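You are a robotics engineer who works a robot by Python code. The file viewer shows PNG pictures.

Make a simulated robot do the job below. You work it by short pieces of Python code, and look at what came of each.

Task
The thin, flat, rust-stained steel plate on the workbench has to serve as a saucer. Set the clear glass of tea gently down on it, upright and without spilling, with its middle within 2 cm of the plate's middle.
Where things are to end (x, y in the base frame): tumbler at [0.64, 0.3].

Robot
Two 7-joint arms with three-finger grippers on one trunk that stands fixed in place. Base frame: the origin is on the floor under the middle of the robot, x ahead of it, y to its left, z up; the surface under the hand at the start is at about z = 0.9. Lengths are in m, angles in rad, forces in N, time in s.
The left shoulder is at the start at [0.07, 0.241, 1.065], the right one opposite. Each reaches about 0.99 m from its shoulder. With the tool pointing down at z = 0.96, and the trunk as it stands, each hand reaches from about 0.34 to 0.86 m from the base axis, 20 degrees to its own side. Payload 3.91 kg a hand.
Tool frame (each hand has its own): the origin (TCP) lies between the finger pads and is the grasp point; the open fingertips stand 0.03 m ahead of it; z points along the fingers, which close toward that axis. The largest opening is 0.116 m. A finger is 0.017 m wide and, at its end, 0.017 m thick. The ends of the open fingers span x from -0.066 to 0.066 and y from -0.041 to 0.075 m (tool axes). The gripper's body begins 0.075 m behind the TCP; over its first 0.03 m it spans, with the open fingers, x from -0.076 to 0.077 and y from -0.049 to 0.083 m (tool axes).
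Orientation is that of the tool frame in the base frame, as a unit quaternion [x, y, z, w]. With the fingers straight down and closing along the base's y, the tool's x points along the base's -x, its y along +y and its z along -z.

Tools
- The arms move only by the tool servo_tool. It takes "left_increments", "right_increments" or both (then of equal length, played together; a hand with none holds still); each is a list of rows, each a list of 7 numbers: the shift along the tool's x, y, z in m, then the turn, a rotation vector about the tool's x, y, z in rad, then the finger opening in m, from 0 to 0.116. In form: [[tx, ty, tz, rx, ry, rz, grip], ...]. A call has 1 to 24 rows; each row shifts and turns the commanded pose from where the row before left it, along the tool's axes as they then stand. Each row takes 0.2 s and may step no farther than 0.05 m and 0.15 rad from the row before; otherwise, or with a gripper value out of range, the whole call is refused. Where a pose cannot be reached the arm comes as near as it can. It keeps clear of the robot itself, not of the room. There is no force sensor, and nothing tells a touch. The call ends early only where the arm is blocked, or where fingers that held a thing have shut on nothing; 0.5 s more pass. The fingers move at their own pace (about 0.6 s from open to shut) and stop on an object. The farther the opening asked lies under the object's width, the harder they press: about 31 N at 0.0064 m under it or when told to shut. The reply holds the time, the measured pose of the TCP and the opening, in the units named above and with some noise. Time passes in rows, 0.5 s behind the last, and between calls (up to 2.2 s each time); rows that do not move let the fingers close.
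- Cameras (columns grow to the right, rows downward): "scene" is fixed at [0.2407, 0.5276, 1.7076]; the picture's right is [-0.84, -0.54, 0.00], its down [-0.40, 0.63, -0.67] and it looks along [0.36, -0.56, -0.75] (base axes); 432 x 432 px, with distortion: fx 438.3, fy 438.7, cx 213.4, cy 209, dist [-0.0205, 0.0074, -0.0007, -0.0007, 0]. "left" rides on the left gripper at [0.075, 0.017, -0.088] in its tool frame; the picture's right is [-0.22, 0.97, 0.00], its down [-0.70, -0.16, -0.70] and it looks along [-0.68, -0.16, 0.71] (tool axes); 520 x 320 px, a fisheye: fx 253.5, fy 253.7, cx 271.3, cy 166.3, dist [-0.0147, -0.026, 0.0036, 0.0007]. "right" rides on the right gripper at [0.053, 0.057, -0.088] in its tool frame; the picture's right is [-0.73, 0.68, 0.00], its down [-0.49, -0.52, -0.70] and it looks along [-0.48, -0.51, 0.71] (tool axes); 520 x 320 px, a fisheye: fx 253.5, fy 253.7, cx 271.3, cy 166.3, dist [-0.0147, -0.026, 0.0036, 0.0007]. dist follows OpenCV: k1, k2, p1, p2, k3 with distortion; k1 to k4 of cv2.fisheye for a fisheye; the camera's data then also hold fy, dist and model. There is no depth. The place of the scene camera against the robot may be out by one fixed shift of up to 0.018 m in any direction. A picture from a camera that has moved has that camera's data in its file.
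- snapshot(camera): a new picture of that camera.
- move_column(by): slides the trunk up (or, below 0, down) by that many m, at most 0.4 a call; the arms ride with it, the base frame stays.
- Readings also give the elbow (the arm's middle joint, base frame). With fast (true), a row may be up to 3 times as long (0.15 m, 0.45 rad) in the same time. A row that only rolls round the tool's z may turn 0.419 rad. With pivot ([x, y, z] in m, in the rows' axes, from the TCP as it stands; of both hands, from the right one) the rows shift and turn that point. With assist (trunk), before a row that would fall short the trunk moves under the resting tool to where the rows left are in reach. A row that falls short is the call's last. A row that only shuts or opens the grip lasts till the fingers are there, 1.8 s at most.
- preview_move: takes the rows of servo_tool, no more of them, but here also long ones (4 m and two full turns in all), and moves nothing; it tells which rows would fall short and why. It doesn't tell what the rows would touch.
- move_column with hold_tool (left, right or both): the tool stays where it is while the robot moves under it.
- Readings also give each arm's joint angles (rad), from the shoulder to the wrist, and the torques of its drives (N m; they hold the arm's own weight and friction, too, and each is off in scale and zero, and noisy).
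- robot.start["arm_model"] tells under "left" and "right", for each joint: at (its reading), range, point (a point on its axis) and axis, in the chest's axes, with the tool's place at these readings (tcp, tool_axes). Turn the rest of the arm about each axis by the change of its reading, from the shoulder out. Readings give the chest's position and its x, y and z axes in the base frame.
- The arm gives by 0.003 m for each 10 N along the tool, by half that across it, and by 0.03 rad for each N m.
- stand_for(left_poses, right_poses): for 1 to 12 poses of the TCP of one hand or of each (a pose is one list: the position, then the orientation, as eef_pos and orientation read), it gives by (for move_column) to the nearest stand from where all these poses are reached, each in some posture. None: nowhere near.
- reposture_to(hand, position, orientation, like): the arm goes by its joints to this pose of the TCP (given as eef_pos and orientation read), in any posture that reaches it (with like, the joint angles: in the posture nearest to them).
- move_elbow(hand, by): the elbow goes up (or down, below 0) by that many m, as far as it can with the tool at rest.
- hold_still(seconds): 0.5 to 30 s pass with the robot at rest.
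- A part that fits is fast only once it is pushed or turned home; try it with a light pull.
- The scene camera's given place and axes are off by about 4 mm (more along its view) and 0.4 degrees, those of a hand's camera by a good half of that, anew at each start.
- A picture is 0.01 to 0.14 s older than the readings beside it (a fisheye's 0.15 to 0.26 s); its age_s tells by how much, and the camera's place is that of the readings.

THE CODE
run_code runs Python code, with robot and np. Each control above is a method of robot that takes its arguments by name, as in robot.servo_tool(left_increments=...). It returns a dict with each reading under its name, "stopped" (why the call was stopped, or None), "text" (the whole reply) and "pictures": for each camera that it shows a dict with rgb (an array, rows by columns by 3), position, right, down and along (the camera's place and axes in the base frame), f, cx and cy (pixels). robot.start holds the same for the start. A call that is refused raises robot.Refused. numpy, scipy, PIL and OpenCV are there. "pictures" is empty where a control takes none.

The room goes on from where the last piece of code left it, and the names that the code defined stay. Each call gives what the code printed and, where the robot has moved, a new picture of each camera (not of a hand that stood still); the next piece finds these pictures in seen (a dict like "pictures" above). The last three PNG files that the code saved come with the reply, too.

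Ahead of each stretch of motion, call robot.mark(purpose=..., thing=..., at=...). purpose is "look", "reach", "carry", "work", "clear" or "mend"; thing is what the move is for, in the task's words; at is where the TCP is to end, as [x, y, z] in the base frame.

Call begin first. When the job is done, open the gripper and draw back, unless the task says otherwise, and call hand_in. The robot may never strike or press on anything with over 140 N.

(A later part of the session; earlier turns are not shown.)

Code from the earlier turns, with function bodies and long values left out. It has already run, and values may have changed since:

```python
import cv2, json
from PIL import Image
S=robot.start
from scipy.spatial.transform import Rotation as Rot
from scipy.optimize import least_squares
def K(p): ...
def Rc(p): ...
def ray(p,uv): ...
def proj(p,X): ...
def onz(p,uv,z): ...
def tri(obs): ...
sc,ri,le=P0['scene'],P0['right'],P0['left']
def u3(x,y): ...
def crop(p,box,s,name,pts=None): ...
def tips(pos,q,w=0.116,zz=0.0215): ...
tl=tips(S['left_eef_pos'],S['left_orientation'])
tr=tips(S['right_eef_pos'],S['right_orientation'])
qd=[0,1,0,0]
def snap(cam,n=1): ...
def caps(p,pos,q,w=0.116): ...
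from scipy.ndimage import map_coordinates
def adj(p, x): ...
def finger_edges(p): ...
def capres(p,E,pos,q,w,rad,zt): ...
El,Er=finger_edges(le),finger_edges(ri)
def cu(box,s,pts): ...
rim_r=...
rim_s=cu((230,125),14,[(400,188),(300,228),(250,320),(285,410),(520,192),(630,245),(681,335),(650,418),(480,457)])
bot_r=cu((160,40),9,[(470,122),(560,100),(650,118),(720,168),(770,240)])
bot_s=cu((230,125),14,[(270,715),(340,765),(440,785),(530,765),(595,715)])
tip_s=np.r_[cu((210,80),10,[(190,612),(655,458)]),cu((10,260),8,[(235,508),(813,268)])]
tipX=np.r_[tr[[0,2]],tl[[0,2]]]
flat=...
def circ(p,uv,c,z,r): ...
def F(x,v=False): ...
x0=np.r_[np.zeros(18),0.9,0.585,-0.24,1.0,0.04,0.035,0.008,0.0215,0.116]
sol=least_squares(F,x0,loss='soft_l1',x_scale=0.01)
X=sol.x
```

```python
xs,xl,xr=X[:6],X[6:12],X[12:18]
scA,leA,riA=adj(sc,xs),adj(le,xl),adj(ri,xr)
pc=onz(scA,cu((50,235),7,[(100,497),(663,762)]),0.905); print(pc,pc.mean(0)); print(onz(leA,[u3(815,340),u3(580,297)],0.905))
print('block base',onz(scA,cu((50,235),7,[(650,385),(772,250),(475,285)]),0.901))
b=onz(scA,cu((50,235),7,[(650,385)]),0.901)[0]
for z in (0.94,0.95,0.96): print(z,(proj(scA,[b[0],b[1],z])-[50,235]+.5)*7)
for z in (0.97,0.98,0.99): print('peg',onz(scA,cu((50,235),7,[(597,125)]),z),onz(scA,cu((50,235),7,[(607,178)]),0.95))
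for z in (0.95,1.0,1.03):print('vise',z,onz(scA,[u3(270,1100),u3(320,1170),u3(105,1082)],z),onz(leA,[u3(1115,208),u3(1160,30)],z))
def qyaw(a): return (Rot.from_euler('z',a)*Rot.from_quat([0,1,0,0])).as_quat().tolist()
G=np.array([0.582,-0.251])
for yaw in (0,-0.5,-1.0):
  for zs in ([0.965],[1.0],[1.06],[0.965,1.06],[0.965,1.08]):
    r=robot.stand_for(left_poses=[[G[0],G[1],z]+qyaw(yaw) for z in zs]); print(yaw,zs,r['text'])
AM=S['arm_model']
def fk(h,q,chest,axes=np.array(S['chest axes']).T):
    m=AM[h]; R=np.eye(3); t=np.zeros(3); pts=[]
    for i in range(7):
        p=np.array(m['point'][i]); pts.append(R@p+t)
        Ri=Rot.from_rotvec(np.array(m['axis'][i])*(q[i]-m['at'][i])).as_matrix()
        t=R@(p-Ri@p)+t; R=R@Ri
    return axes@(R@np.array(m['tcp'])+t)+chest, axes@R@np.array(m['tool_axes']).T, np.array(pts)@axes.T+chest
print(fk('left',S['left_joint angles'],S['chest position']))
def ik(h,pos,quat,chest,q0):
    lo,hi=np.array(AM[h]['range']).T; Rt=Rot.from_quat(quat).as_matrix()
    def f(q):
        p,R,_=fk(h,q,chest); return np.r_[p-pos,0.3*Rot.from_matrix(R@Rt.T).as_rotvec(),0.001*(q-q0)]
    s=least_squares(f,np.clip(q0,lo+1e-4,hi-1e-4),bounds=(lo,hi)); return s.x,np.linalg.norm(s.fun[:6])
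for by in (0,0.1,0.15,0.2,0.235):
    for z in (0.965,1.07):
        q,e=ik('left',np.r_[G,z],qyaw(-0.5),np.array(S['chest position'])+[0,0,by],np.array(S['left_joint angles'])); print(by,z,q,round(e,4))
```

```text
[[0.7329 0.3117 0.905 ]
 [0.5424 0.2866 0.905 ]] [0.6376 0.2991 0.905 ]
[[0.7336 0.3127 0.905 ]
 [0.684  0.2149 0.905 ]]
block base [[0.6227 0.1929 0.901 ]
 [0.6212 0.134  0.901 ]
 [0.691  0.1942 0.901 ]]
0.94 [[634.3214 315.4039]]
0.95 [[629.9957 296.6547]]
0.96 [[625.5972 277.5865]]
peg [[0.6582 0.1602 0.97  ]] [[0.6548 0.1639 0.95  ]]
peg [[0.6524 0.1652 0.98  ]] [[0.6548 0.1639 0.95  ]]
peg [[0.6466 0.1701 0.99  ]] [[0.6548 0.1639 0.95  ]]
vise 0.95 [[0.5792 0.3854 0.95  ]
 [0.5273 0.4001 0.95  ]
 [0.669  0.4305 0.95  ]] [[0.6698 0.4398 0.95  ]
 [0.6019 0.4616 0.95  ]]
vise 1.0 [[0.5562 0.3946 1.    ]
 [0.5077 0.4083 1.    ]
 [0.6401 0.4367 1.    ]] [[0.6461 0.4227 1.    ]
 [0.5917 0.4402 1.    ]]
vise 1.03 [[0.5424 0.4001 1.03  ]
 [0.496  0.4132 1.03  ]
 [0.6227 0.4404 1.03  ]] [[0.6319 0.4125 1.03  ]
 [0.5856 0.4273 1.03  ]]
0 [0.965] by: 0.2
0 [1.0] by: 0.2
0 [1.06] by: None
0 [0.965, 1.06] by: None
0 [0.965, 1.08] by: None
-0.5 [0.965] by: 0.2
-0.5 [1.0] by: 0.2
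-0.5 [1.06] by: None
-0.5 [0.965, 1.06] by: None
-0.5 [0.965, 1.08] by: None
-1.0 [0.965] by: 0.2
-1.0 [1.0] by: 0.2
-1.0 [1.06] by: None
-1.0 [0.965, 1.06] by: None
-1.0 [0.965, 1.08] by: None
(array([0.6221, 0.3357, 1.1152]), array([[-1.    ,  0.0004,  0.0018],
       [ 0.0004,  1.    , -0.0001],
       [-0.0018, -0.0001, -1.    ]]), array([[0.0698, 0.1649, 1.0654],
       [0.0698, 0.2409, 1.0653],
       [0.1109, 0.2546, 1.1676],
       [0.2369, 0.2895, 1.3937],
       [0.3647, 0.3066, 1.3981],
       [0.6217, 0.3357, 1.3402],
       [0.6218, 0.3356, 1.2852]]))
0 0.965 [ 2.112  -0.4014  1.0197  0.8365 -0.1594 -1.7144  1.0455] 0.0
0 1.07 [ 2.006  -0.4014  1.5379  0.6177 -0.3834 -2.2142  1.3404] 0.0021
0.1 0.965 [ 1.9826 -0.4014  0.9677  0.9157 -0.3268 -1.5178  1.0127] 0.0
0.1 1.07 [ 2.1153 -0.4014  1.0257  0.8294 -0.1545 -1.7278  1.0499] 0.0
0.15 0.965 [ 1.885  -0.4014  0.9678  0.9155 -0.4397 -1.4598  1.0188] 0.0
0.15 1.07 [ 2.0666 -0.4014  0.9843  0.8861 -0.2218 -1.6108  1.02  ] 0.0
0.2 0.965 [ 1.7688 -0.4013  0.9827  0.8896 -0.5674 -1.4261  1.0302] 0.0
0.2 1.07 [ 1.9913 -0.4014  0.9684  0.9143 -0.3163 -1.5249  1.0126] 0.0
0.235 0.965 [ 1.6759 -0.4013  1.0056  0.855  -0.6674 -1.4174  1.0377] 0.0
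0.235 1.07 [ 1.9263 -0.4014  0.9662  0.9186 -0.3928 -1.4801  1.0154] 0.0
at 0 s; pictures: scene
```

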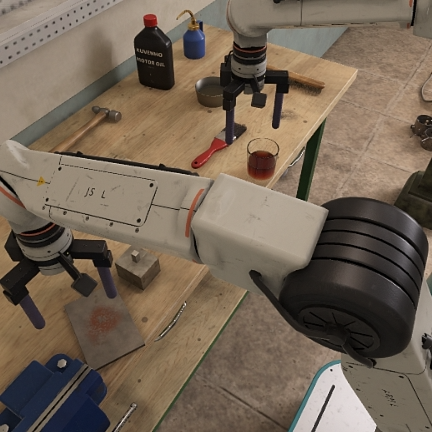

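```python
def rows_from(p0,q0,poses,grips):
    R=Rot.from_quat(q0); p=np.array(p0,float); rows=[]
    for (pp,qq),g in zip(poses,grips):
        R2=Rot.from_quat(qq); rows.append(np.r_[R.inv().apply(np.array(pp)-p),(R.inv()*R2).as_rotvec(),g].tolist()); R=R2;p=np.array(pp,float)
    return rows
L0,R0=np.array(S['left_eef_pos']),np.array(S['right_eef_pos'])
for rp in ([0.45,-0.55,1.14],):
  for yaw in (0,-0.6):
    lr=rows_from(L0,S['left_orientation'],[([0.61,0.1,1.09],qyaw(yaw/2)),([*G,1.05],qyaw(yaw)),([*G,1.0],qyaw(yaw)),([*G,0.96],qyaw(yaw))],[.116]*4)
    rr=rows_from(R0,S['right_orientation'],[(rp,qyaw(-0.5))]*4,[.116]*4)
    print(robot.preview_move(left_increments=lr,right_increments=rr)['text'])
# reach margin vs. joint 2 margin
def ikm(pos,quat,chest,q0,m):
    lo,hi=np.array(AM['left']['range']).T; lo=lo+m; hi=hi-m; Rt=Rot.from_quat(quat).as_matrix()
    def f(q):
        p,R,_=fk('left',q,chest); return np.r_[p-pos,1*Rot.from_matrix(R@Rt.T).as_rotvec(),0.0005*(q-q0)]
    s=least_squares(f,np.clip(q0,lo+1e-4,hi-1e-4),bounds=(lo,hi)); return s.x,np.linalg.norm(s.fun[:6])
for by in (0,0.1,0.15,0.2):
    for z in (0.96,1.06):
        print(by,z,[round(ikm(np.r_[G,z],qyaw(-0.5),np.array(S['chest position'])+[0,0,by],np.array(S['left_joint angles']),m)[1],4) for m in (0.02,0.05,0.08,0.11,0.14)])
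```

```text
left hand would fall short: row 2 (row 2: the arm would meet the robot's body; short by 0.011 m and 0.0 rad; the last pose is in reach with the trunk moved by 0.15 m; with assist the robot looks for a place from which the rows are in reach)
every row is in reach
0 0.96 [np.float64(0.0), np.float64(0.0), np.float64(0.0001), np.float64(0.0063), np.float64(0.0137)]
0 1.06 [np.float64(0.0035), np.float64(0.0089), np.float64(0.0148), np.float64(0.0212), np.float64(0.028)]
0.1 0.96 [np.float64(0.0), np.float64(0.0), np.float64(0.0), np.float64(0.0006), np.float64(0.0082)]
0.1 1.06 [np.float64(0.0), np.float64(0.0), np.float64(0.0001), np.float64(0.0063), np.float64(0.0137)]
0.15 0.96 [np.float64(0.0), np.float64(0.0), np.float64(0.0), np.float64(0.0008), np.float64(0.0084)]
0.15 1.06 [np.float64(0.0), np.float64(0.0), np.float64(0.0), np.float64(0.0024), np.float64(0.0099)]
0.2 0.96 [np.float64(0.0), np.float64(0.0), np.float64(0.0), np.float64(0.003), np.float64(0.0105)]
0.2 1.06 [np.float64(0.0), np.float64(0.0), np.float64(0.0), np.float64(0.0006), np.float64(0.0082)]
at 0 s; pictures: scene
```

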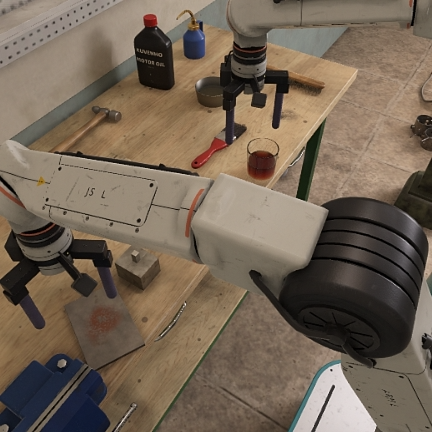

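```python
robot.mark(purpose='reach',thing='clear glass of tea',at=[float(G[0]),float(G[1]),0.962])
st=robot.move_column(by=0.15,hold_tool='both'); print(st['text'])
from scipy.spatial.transform import Slerp
from scipy.interpolate import BSpline
def path(ctrl,n,ramp=0.3):
    ctrl=np.array(ctrl,float); k=min(3,len(ctrl)-1)
    t=np.r_[np.zeros(k),np.linspace(0,1,len(ctrl)-k+1),np.ones(k)]
    P=BSpline(t,ctrl,k)(np.linspace(0,1,1000)); s=np.r_[0,np.cumsum(np.linalg.norm(np.diff(P,axis=0),axis=1))]
    tt=np.linspace(0,1,1001); v=np.sin(np.pi/2*np.clip(np.minimum(tt,1-tt)/ramp,0,1))**1.5; c=np.cumsum(v); c/=c[-1]
    f=np.interp(np.arange(1,n+1)/n,tt,c)
    return np.array([np.interp(f*s[-1],s,P[:,i]) for i in range(3)]).T,f
def mk(p0,q0,ctrl,q1,n,g,ramp=0.3):
    P,f=path([p0]+list(ctrl),n,ramp); Q=Slerp([0,1],Rot.from_quat([q0,q1]))(np.clip(f,0,1)).as_quat()
    return rows_from(p0,q0,list(zip(P,Q)),[g]*n if np.isscalar(g) else g),P
lr,PL=mk(st['left_eef_pos'],st['left_orientation'],[[0.60,-0.05,1.11],[0.584,-0.235,1.105],[*G,1.06]],qyaw(-0.3),21,0.116)
rr,PR=mk(st['right_eef_pos'],st['right_orientation'],[[0.57,-0.38,1.14],[0.49,-0.53,1.14]],qyaw(0),13,0.116); rr+=[[0,0,0,0,0,0,0.116]]*8
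print(np.linalg.norm(np.array(lr)[:,:3],axis=1).max(),np.linalg.norm(np.array(rr)[:,:3],axis=1).max())
print(robot.preview_move(left_increments=lr,right_increments=rr)['text'])
```

```text
time: 2.9
left_eef_pos: [0.6275, 0.3366, 1.1121]
left_orientation: [0.0, 1.0, -0.001, -0.001]
left_width: 0.1162
left_joint angles: [2.632, 0.136, -0.101, 1.611, 0.246, -1.185, 0.211]
left_joint torques: [21.94, -4.25, 3.16, -13.05, 0.1, -0.35, 0.24]
left_elbow: [0.2788, 0.2975, 1.5196]
right_eef_pos: [0.5916, -0.1646, 1.1375]
right_orientation: [0.0, 1.0, -0.001, -0.001]
right_width: 0.1158
right_joint angles: [2.733, 0.019, 0.197, 1.728, 0.215, -1.194, 0.56]
right_joint torques: [22.7, 1.05, 2.27, -14.85, 0.11, -0.01, 0.13]
right_elbow: [0.2453, -0.2435, 1.542]
trunk travel left (down, up): [-0.752, 0.088]
chest position: [0.0043, 0.0019, 1.2145]
chest axes: [[1.0, 0.0, -0.004], [0.0, 1.0, -0.0005], [0.004, 0.0005, 1.0]]
0.03893406436561003 0.04000546789412672
every row is in reach
at 3 s; pictures: scene
```

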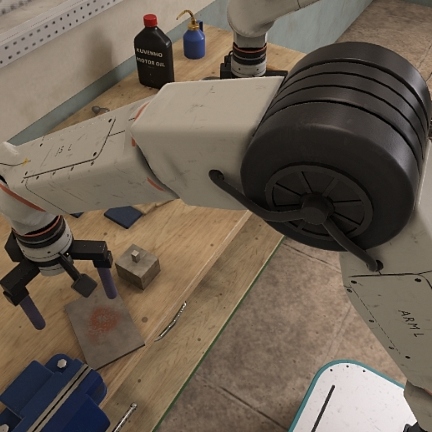

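```python
robot.mark(purpose='reach',thing='clear glass of tea',at=[float(G[0]),float(G[1]),0.962])
st=robot.servo_tool(left_increments=lr,right_increments=rr); print(st['text'], st['pictures'].keys())
l1=robot.snapshot(camera='left')['pictures']['left']; l1A=adj(l1,xl)
def ring(c,z,r,n=48): a=np.linspace(0,2*np.pi,n,endpoint=False); return np.c_[c[0]+r*np.cos(a),c[1]+r*np.sin(a),np.full(n,z)]
crop(l1,(0,0,520,320),3,'a.png',proj(l1A,np.r_[ring(G,0.9923,0.0386),ring(G,0.9016,0.033)]))
```

```text
time: 10.1
left_eef_pos: [0.5794, -0.2503, 1.0605]
left_orientation: [0.151, 0.988, 0.004, 0.001]
left_width: 0.1162
left_joint angles: [2.021, -0.358, 1.086, 0.935, -0.353, -1.632, 1.292]
left_joint torques: [22.69, 8.43, 9.7, -11.04, 0.17, -0.18, 0.1]
left_elbow: [0.3809, 0.0842, 1.3478]
right_eef_pos: [0.4883, -0.5295, 1.1421]
right_orientation: [0.0, 1.0, 0.0, -0.001]
right_width: 0.1158
right_joint angles: [2.972, 0.396, -0.435, 1.792, 0.01, -1.22, -0.009]
right_joint torques: [14.37, -9.86, 4.68, -14.51, 0.03, 0.15, 0.06]
right_elbow: [0.1566, -0.3983, 1.5403]
left joints allow a turn about the tool's z of: [4.887, -0.175]
right joints allow a turn about the tool's z of: [3.665, -2.967]
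trunk travel left (down, up): [-0.752, 0.088]
chest position: [0.0036, -0.0022, 1.2144]
chest axes: [[1.0, 0.0, -0.0036], [0.0, 1.0, 0.0021], [0.0036, -0.0021, 1.0]] dict_keys([])
at 10 s; pictures: scene, right, left, a.png
```

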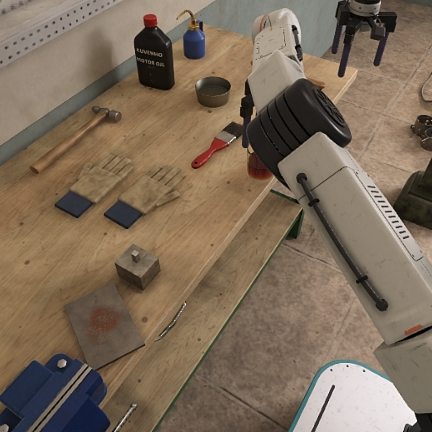

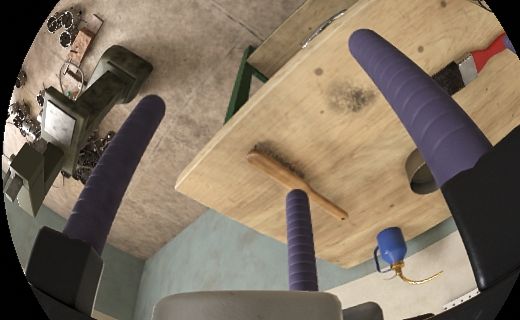

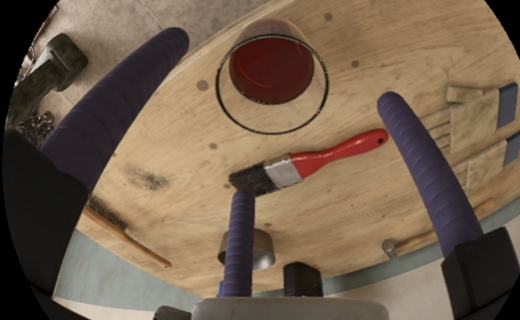

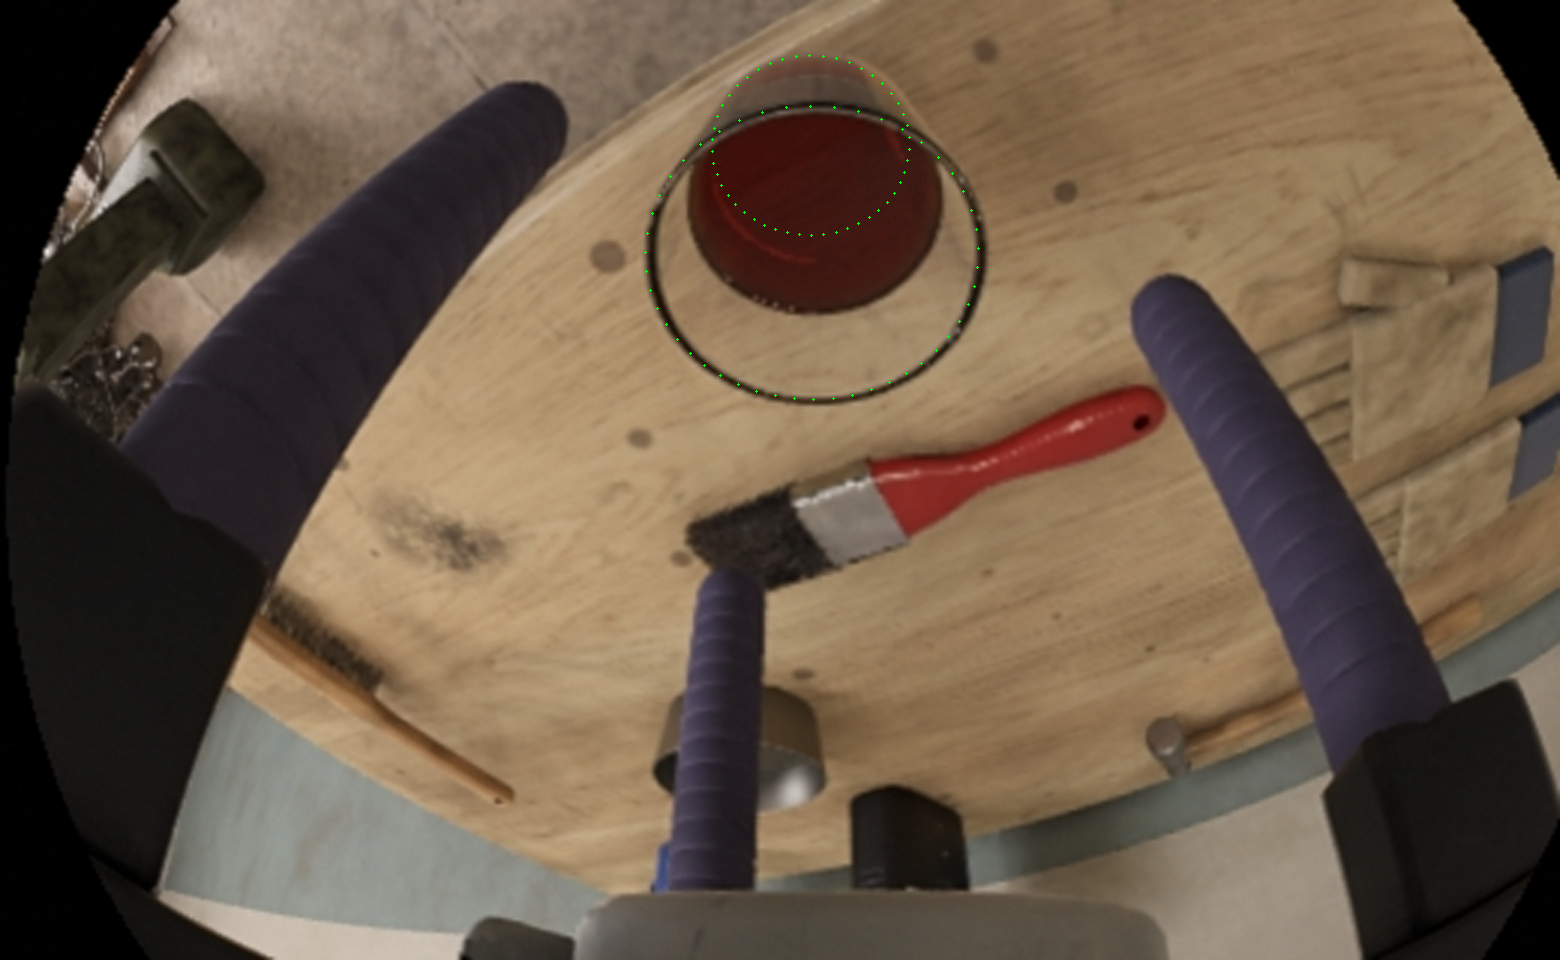

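```python
sc1=seen['scene']; r1=seen['right']
def rim_pts(pA,c,z,r,n=48,wd=4):
    uv=proj(pA,ring(c,z,r,n)); uv2=proj(pA,ring(c,z,r*1.02,n)); nn=uv2-uv; nn/=np.linalg.norm(nn,axis=1)[:,None]
    g=pA['rgb'][...,0].astype(float); t=np.arange(-wd,wd+.01,0.1); out=[]
    for a,b in zip(uv,nn):
        pr=map_coordinates(g,[a[1]+t*b[1],a[0]+t*b[0]],order=3); i=np.argmin(pr)
        if 5<i<len(t)-5 and min(pr[0],pr[-1])-pr[i]>15: out.append(a+t[i]*b)
    return np.array(out)
rim_l=rim_pts(l1A,G,0.9923,0.0386)
kn=[(u3(755,110),u3(985,50)),(u3(862,187),u3(1066,191)),(u3(570,329),u3(607,256)),(u3(637,451),u3(639,438)),(u3(838,617),u3(802,674))]
for a,b in kn: print(tri([(riA,a),(l1A,b)]))
def F2(x):
    s,l,r=adj(sc,x[:6]),adj(l1,x[6:12]),adj(ri,x[12:18]); zt,gx,gy,zr,rr_=x[18:23]
    o=[F(x),circ(l,rim_l,[gx,gy],zr,rr_)/1.0]
    for a,b in kn: o.append((proj(l,onz(r,a,zt))[0]-b)/0.7)
    return np.concatenate(o)
sol=least_squares(F2,X,loss='soft_l1',x_scale=0.01); X2=sol.x; print(X2[18:],sol.fun[-10:]); print(np.sqrt(np.diag(np.linalg.inv(sol.jac.T@sol.jac)))[18:])
xs,xl,xr=X2[:6],X2[6:12],X2[12:18]; sc1A=adj(sc1,xs)
crop(sc1,(55,270,160,380),9,'a.png'); crop(l1,(200,5,345,145),7,'b.png')
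```

```text
(array([ 0.5774, -0.1841,  0.9054]), [0.0003, 0.0003])
(array([ 0.6362, -0.1797,  0.9058]), [0.0004, 0.0004])
(array([ 0.5786, -0.3364,  0.8986]), [0.0004, 0.0004])
(array([ 0.6519, -0.3778,  0.9037]), [0.0005, 0.0005])
(array([ 0.8459, -0.4135,  0.9019]), [0.0003, 0.0003])
[ 0.9044  0.5815 -0.2495  0.9949  0.0381  0.0316  0.0083  0.0216  0.1161] [-0.272   0.0973 -0.624   0.3933  1.6868  0.1666 -0.2898  0.3939  0.257
  0.0872]
[0.0022 0.0006 0.0005 0.0013 0.0003 0.0011 0.0001 0.0008 0.0009]
at 10 s; pictures: a.png, b.png
```

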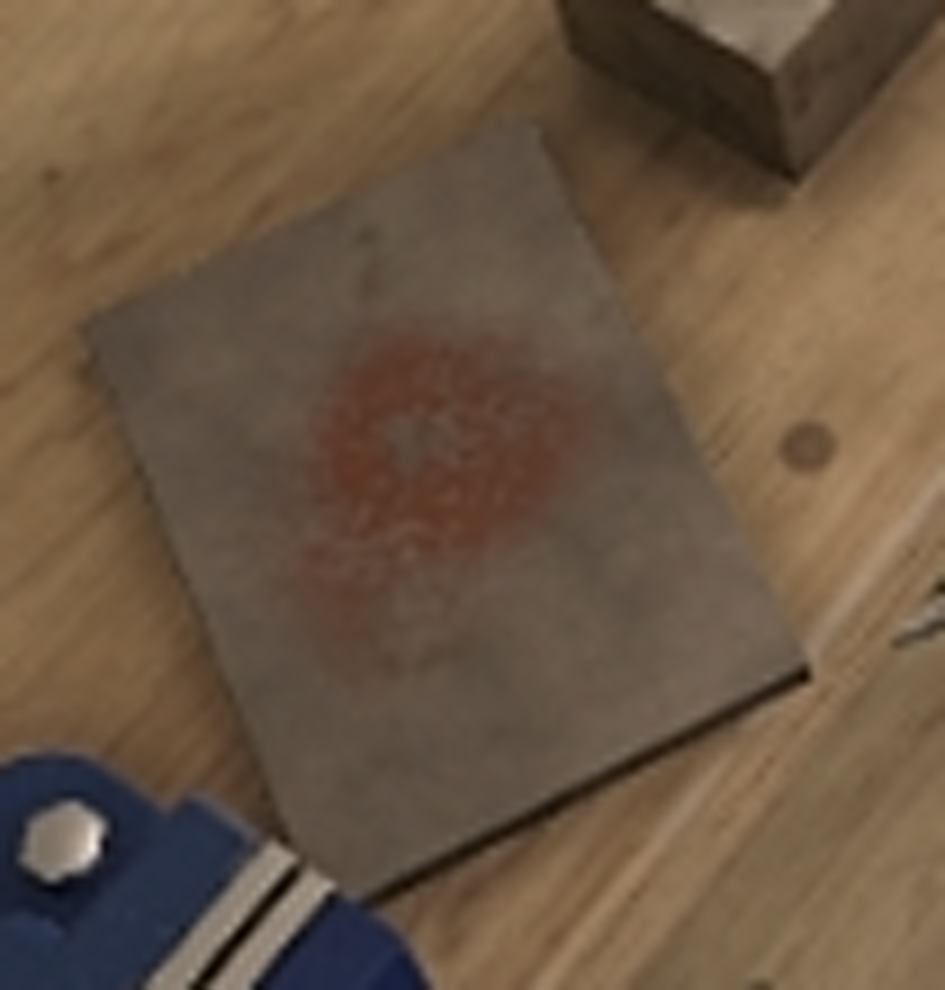

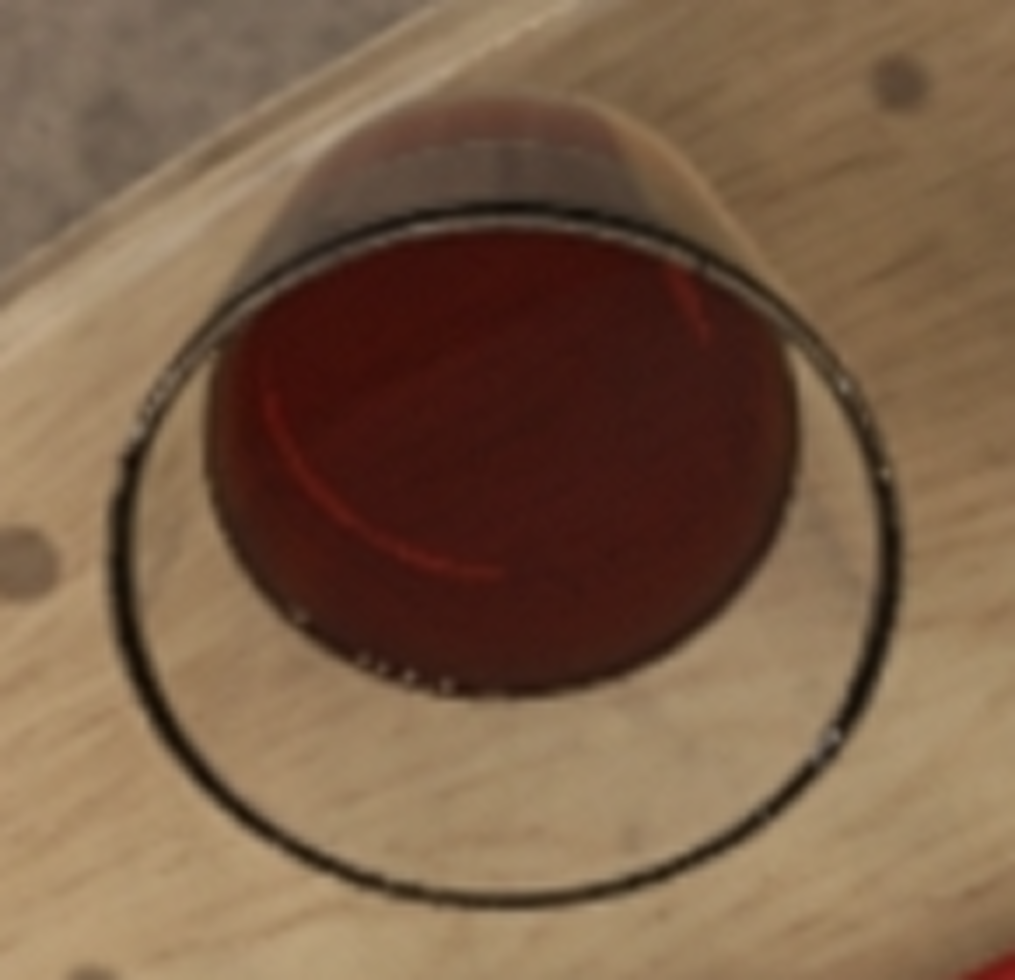

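```python
G=X2[19:21].copy(); ZG=0.970
robot.mark(purpose='reach',thing='clear glass of tea',at=[float(G[0]),float(G[1]),ZG])
lr,PL=mk(st['left_eef_pos'],st['left_orientation'],[[*G,1.03],[*G,ZG]],qyaw(-0.303),8,0.116,ramp=0.45)
lr+=[[0,0,0,0,0,0,g] for g in (0.104,0.092,0.084,0.078,0.072,0.072)]
pv=robot.preview_move(left_increments=lr)['text']; print(pv)
if 'every row' in pv:
    st=robot.servo_tool(left_increments=lr); print(st['text']); st_grasp=st
    l2=robot.snapshot(camera='left')['pictures']['left']; l2A=adj(l2,xl)
    crop(l2,(0,0,520,320),3,'a.png',proj(l2A,np.r_[ring(G,0.9949,0.0381),ring(G,0.904,0.033)]))
```

```text
every row is in reach
time: 19.0
left_eef_pos: [0.5807, -0.2496, 0.9701]
left_orientation: [0.149, 0.989, -0.002, 0.0]
left_width: 0.0785
left_joint angles: [1.902, -0.372, 1.0, 0.967, -0.469, -1.454, 1.243]
left_joint torques: [22.88, 5.23, 9.26, -8.85, 0.37, -0.59, 0.11]
left_elbow: [0.3905, 0.0816, 1.3088]
right_eef_pos: [0.4886, -0.53, 1.1416]
right_orientation: [0.0, 1.0, 0.0, -0.001]
right_width: 0.1158
right_joint angles: [2.972, 0.398, -0.435, 1.792, 0.009, -1.22, -0.009]
right_joint torques: [14.93, -9.42, 4.3, -14.5, -0.03, 0.1, 0.24]
right_elbow: [0.1588, -0.3988, 1.544]
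left joints allow a turn about the tool's z of: [4.538, -0.349]
trunk travel left (down, up): [-0.752, 0.088]
chest position: [0.0039, -0.0027, 1.2149]
chest axes: [[1.0, 0.0001, -0.0039], [-0.0001, 1.0, 0.0026], [0.0039, -0.0026, 1.0]]
at 20 s; pictures: scene, left, a.png
```

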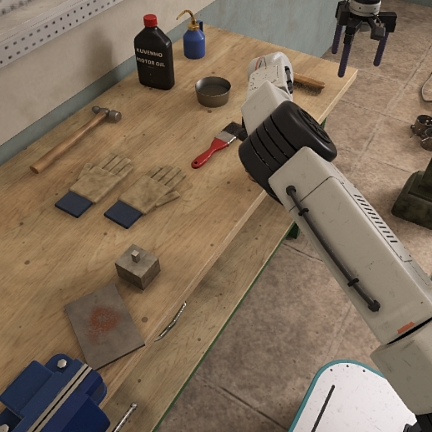

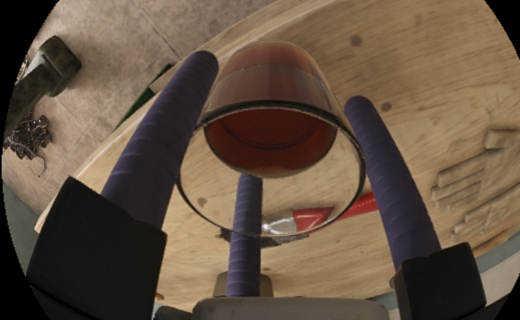

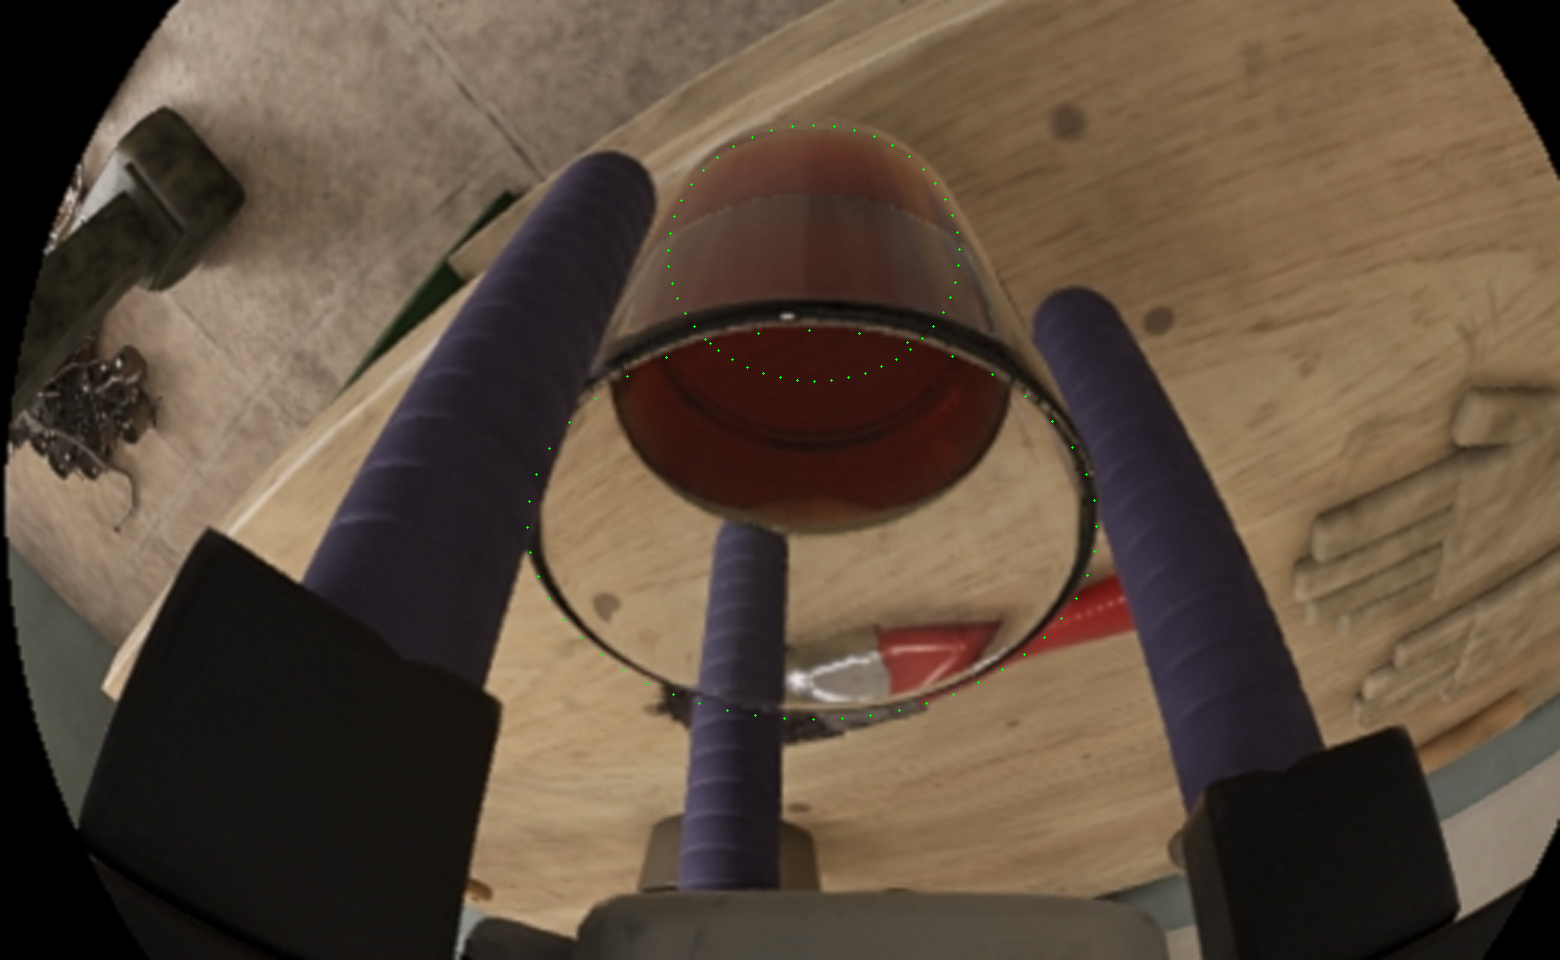

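```python
pc=onz(sc1A,cu((55,270),9,[(80,328),(533,112),(808,664)]),0.908); print(pc,(pc[0]+pc[2])/2,np.linalg.norm(pc[0]-pc[1]),np.linalg.norm(pc[2]-pc[1]))
PC=np.array([0.638,0.2995])
robot.mark(purpose='carry',thing='clear glass of tea',at=[0.638,0.2995,0.976])
lr,PL=mk(st['left_eef_pos'],st['left_orientation'],[[0.581,-0.2496,0.995],[0.583,-0.243,1.015]],st['left_orientation'],6,0.072,ramp=0.5)
st=robot.servo_tool(left_increments=lr); print(st['text'])
l3=robot.snapshot(camera='left')['pictures']['left']
Image.fromarray(cv2.resize(np.hstack([l2['rgb'][20:260,150:390],l3['rgb'][20:260,150:390]]),None,fx=3,fy=3,interpolation=cv2.INTER_CUBIC)).save('a.png')
```

```text
[[0.7311 0.3133 0.908 ]
 [0.6825 0.2139 0.908 ]
 [0.5415 0.2871 0.908 ]] [0.6363 0.3002 0.908 ] 0.11060048572473401 0.15889374775095672
time: 22.4
left_eef_pos: [0.5831, -0.2452, 1.0145]
left_orientation: [0.151, 0.989, -0.001, -0.002]
left_width: 0.0781
left_joint angles: [1.967, -0.342, 1.045, 0.979, -0.417, -1.532, 1.262]
left_joint torques: [25.59, 8.6, 10.33, -11.19, -0.05, -0.11, 0.11]
left_elbow: [0.3886, 0.092, 1.3304]
right_eef_pos: [0.4882, -0.53, 1.1419]
right_orientation: [0.0, 1.0, 0.001, -0.001]
right_width: 0.1158
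right_joint angles: [2.974, 0.398, -0.435, 1.792, 0.01, -1.222, -0.009]
right_joint torques: [15.38, -10.25, 4.7, -14.04, -0.04, 0.26, 0.22]
right_elbow: [0.155, -0.3955, 1.5412]
left joints allow a turn about the tool's z of: [4.712, -0.524]
trunk travel left (down, up): [-0.752, 0.088]
chest position: [0.0059, -0.0033, 1.214]
chest axes: [[1.0, 0.0, -0.0042], [0.0, 1.0, 0.0028], [0.0042, -0.0028, 1.0]]
at 22 s; pictures: scene, left, a.png
```

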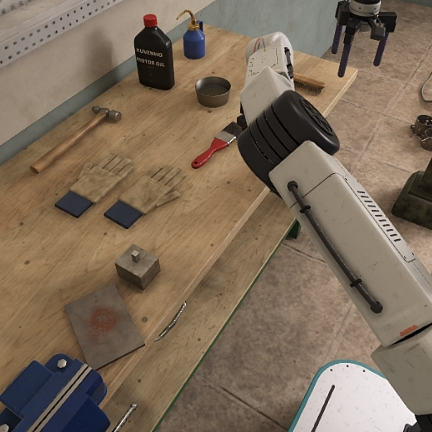

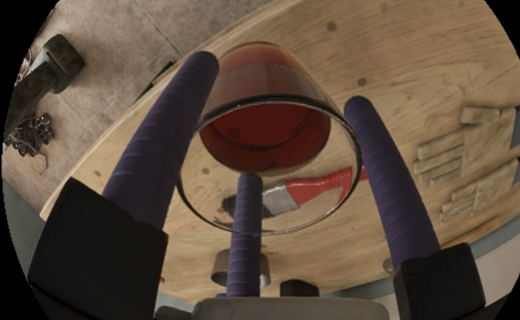

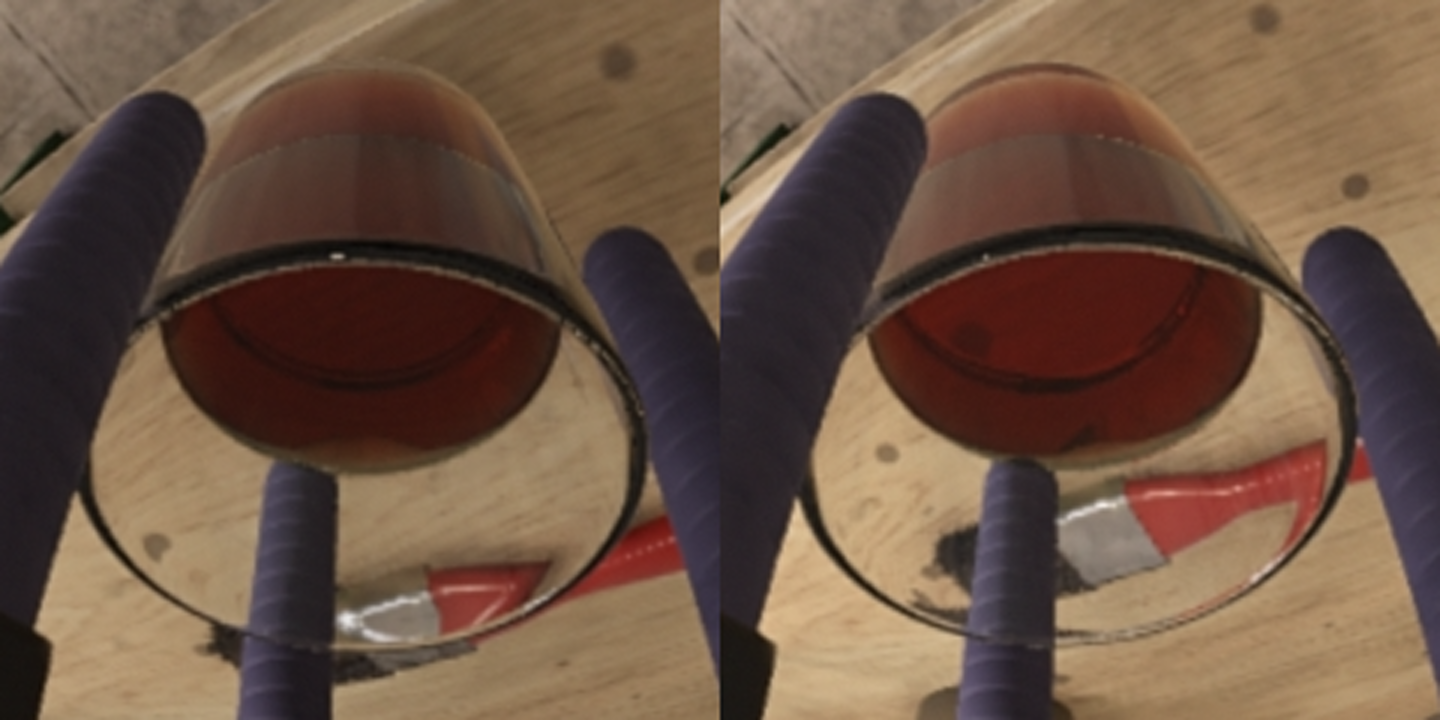

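```python
l4s=[robot.snapshot(camera='left')['pictures']['left'] for _ in range(2)]; l4=l4s[-1]
Image.fromarray(cv2.resize(np.hstack([l3['rgb'][20:260,150:390],l4['rgb'][20:260,150:390]]),None,fx=3,fy=3,interpolation=cv2.INTER_CUBIC)).save('a.png')
def colmin(p,u,v0,v1):
    pr=p['rgb'][v0:v1,u-2:u+3,0].mean(1); t=np.arange(0,len(pr)-1,0.05); return round(v0+t[np.argmin(map_coordinates(pr,[t],order=3))],2)
for p in (l2,l3,seen['left'],l4s[0],l4): print([colmin(p,u,90,106) for u in (255,275)],[colmin(p,u,205,240) for u in (215,300,325)])
crop(l2,(165,30,380,245),6,'b.png'); crop(l4,(165,30,380,245),6,'c.png')
```

```text
[np.float64(103.3), np.float64(101.2)] [np.float64(223.95), np.float64(234.25), np.float64(208.1)]
[np.float64(98.6), np.float64(96.05)] [np.float64(225.1), np.float64(228.45), np.float64(216.9)]
[np.float64(98.85), np.float64(96.05)] [np.float64(225.1), np.float64(228.5), np.float64(216.85)]
[np.float64(98.95), np.float64(96.05)] [np.float64(225.1), np.float64(228.5), np.float64(216.9)]
[np.float64(98.9), np.float64(96.05)] [np.float64(225.1), np.float64(228.45), np.float64(216.95)]
at 22 s; pictures: a.png, b.png, c.png
```

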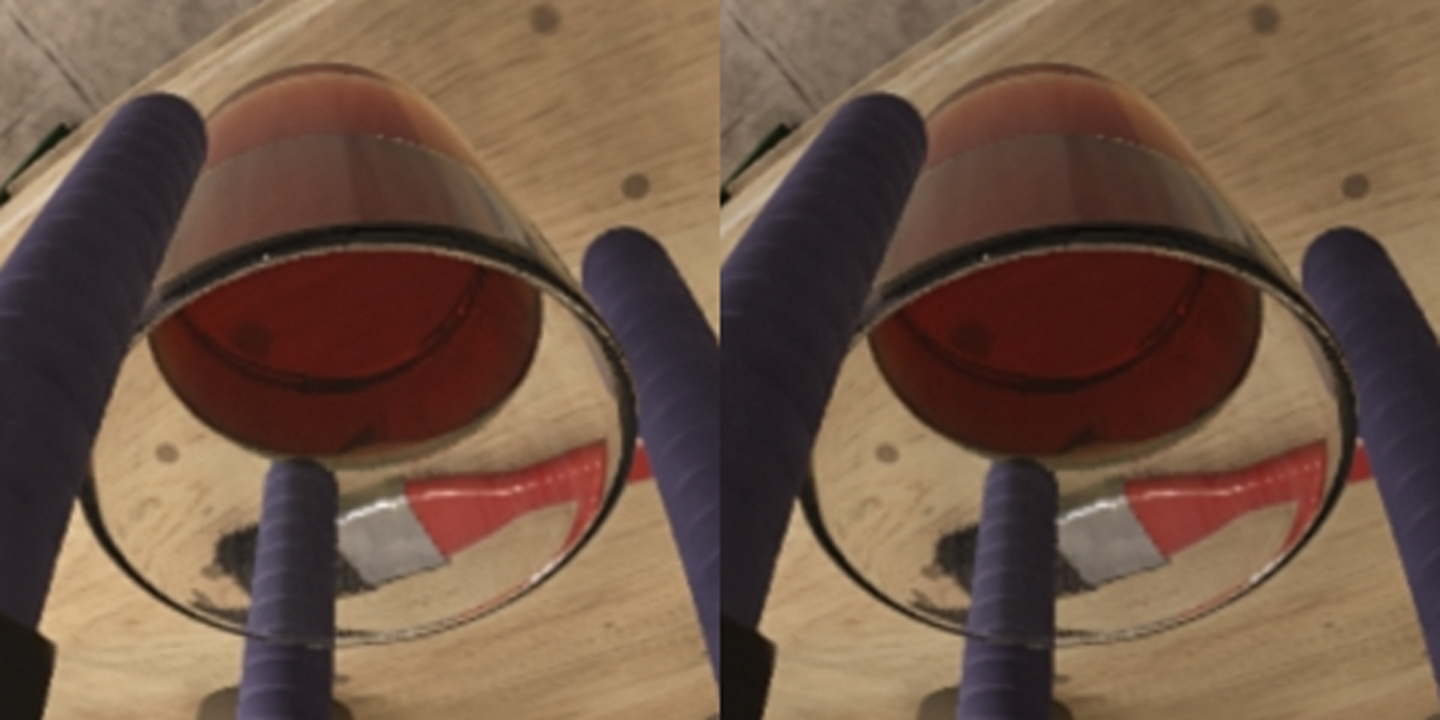

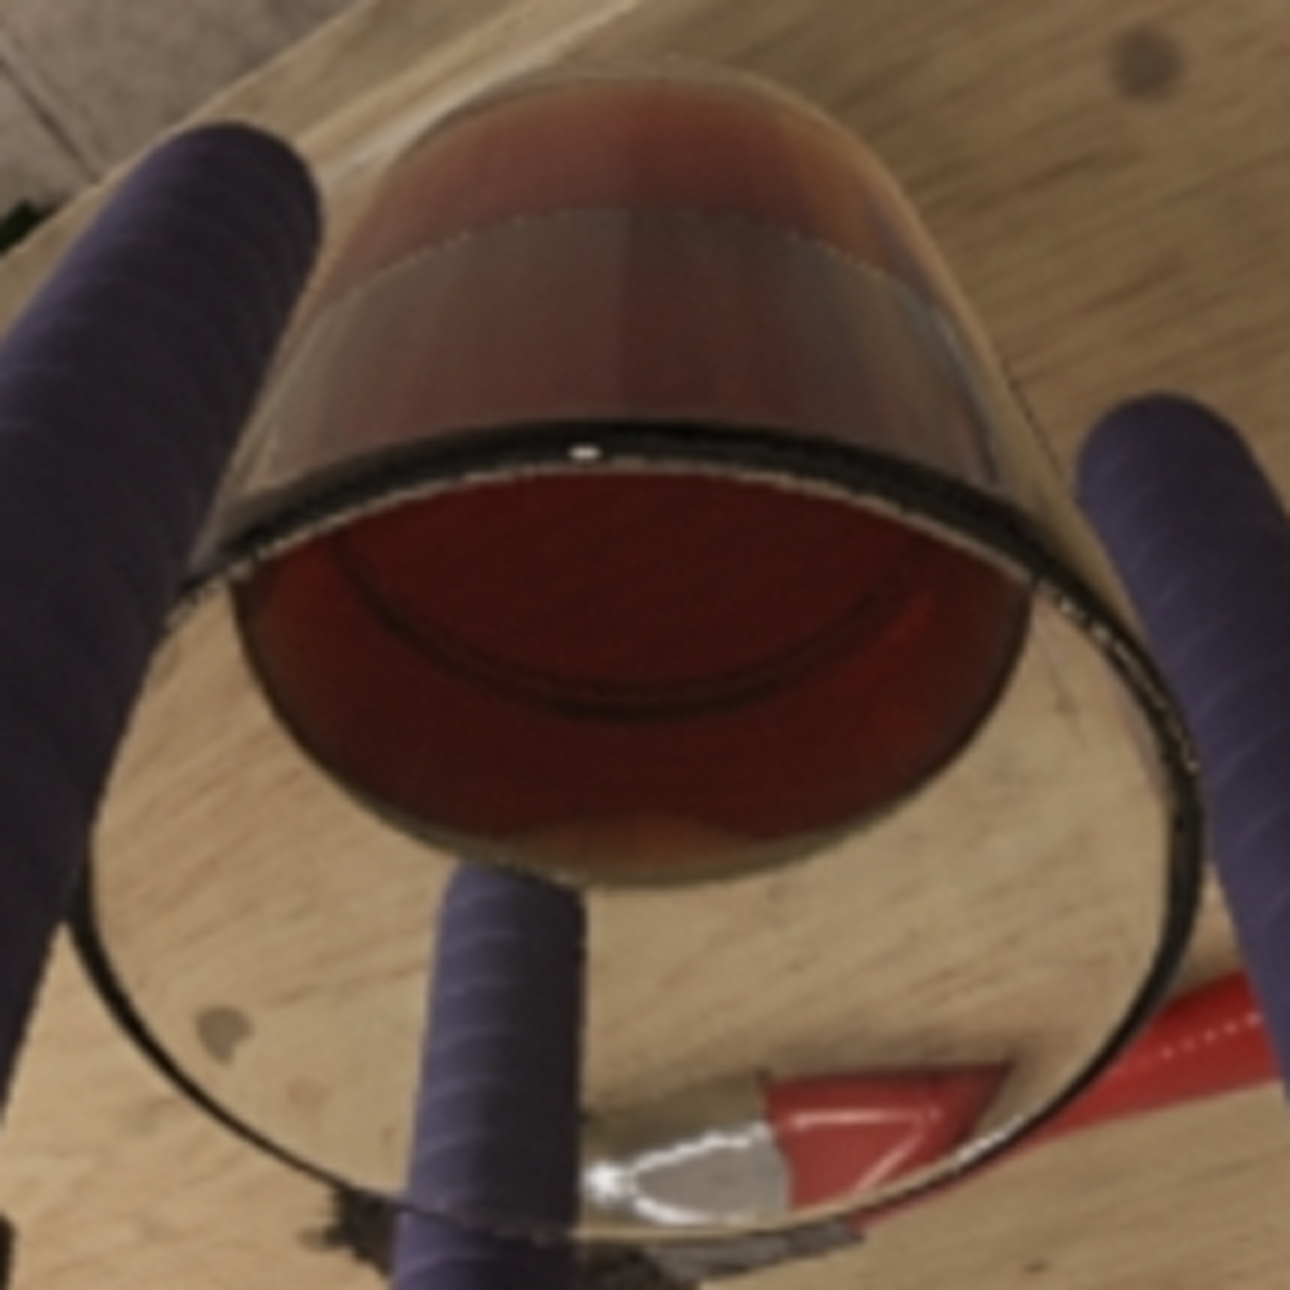

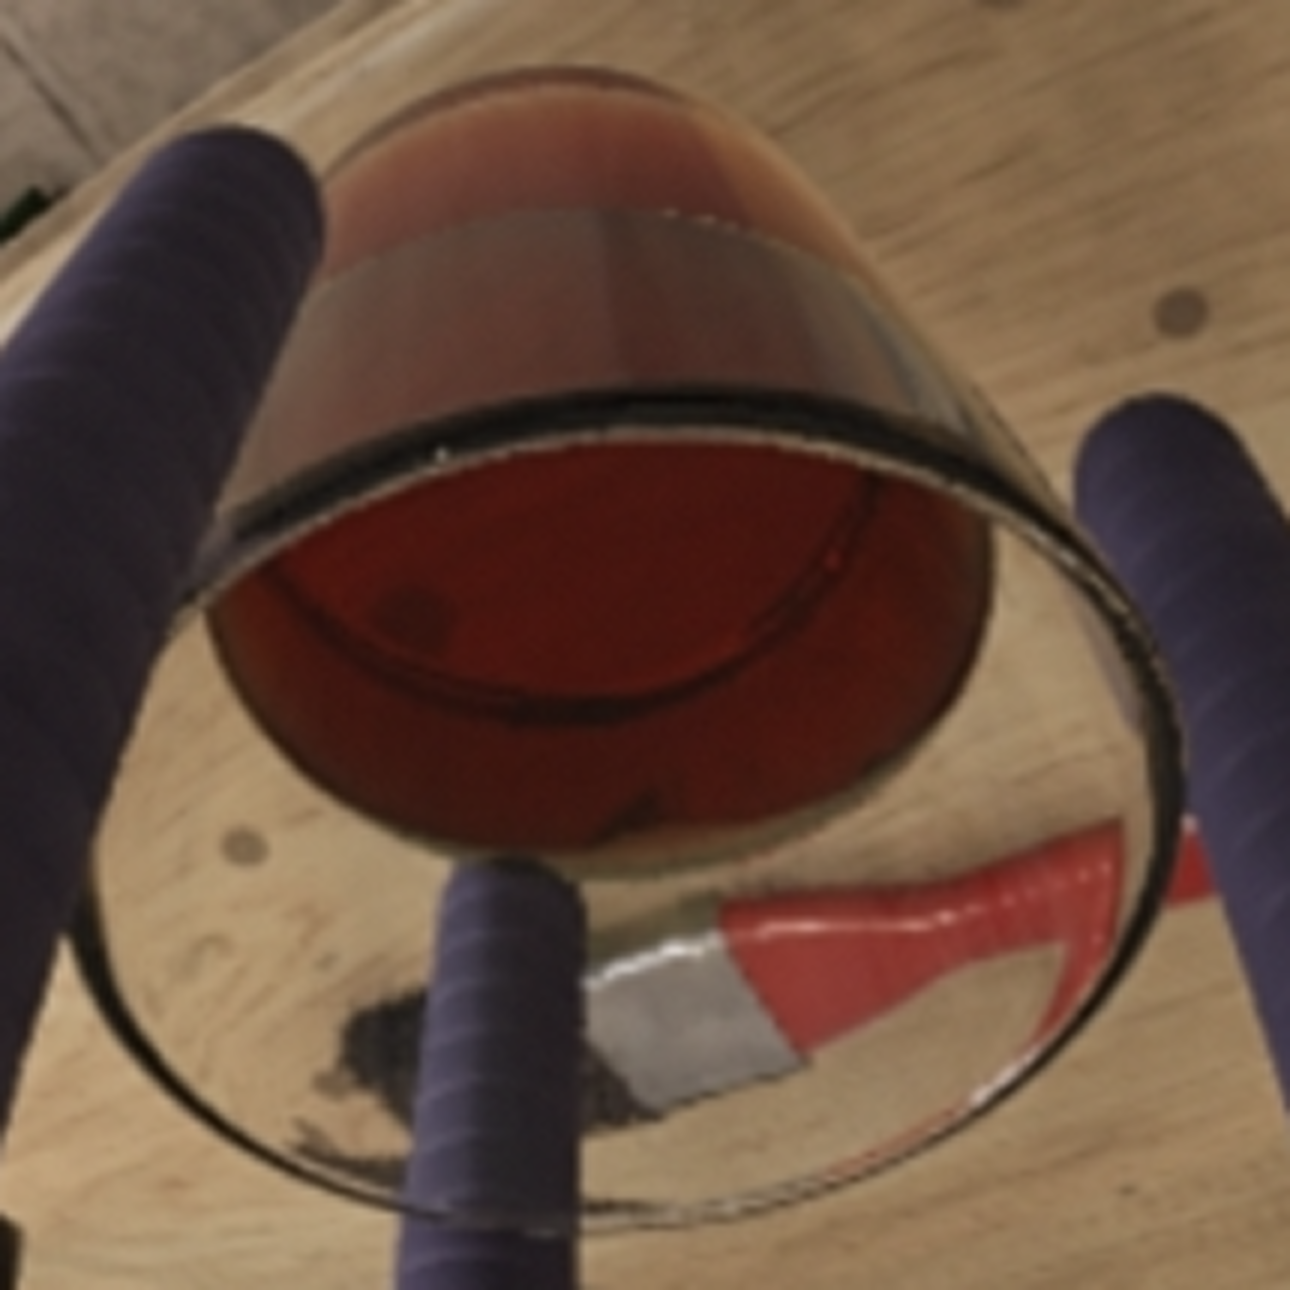

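```python
st=robot.hold_still(seconds=1.0); print(st['time'],st['left_eef_pos'],st['left_orientation'],st['left_width'])
l5=robot.snapshot(camera='left')['pictures']['left']
for p in (l4,l5): print([float(colmin(p,u,90,106)) for u in (255,275,300)],[float(colmin(p,u,205,240)) for u in (215,300,325)],[float(colmin(p,u,135,155)) for u in (235,260,280)])
B=(165,30)
rim2=cu(B,6,[(250,545),(400,470),(620,437),(800,458),(1000,540),(1110,640),(1188,810),(1160,970),(1080,1085),(940,1180),(270,1155),(150,1050),(88,930)])
bot2=cu(B,6,[(350,580),(430,655),(530,700),(640,713),(740,698),(830,658),(890,600)]); bo2=cu(B,6,[(430,125),(520,80),(630,60),(740,72),(830,112)])
rim4=cu(B,6,[(260,520),(440,440),(660,402),(830,420),(1000,492),(1110,600),(1168,770),(1145,920),(1070,1040),(930,1150),(750,1210),(300,1175),(170,1085),(90,960)])
bot4=cu(B,6,[(275,575),(350,645),(460,698),(570,712),(680,688),(780,630),(860,520)]); bo4=cu(B,6,[(350,150),(440,92),(550,66),(640,76),(740,112)])
def circ3(p,uv,c,n,r):
    d=ray(p,uv); o=np.array(p['position']); t=((c-o)@n)/(d@n); Xp=o+d*t[:,None]
    return (np.linalg.norm(Xp-c,axis=1)-r)/t*p['f']
def fitglass(p,rim,bot,bo,shape=None):
    pA=adj(p,xl)
    def f(x):
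        c=x[:3]; n=np.r_[x[3:5],1.]; n/=np.linalg.norm(n); h,rb,ro=shape if shape is not None else x[5:]
        return np.r_[circ3(pA,rim,c,n,0.0381),circ3(pA,bot,c-h*n,n,rb),circ3(pA,bo,c-0.09*n,n,ro)]
    x0=np.r_[np.array(p['position'])+[0.066,-0.038,-0.064],0,0]
    if shape is None: x0=np.r_[x0,0.08,0.03,0.033]
    s=least_squares(f,x0,x_scale=0.01); return s.x,np.std(s.fun)
g2,e=fitglass(l2,rim2,bot2,bo2); print(g2,e,g2[:3]-st_grasp['left_eef_pos'])
g4,e=fitglass(l5,rim4,bot4,bo4,g2[5:]); print(g4,e,g4[:3]-st['left_eef_pos'])
```

```text
23.4 [0.5831, -0.245, 1.0145] [0.151, 0.989, -0.001, -0.002] 0.0781
[98.9, 96.05, 97.95] [225.1, 228.45, 216.95] [145.1, 148.35, 144.2]
[98.9, 96.05, 97.95] [225.1, 228.45, 216.8] [145.25, 148.35, 144.1]
[ 0.5814 -0.2497  0.9923 -0.0403  0.0277  0.0707  0.0348  0.0378] 0.3858374369287622 [ 0.0007 -0.0001  0.0222]
[ 0.5832 -0.2422  1.0359 -0.0063  0.1228] 0.8379524144554843 [0.0001 0.0028 0.0214]
at 23 s; pictures: scene
```

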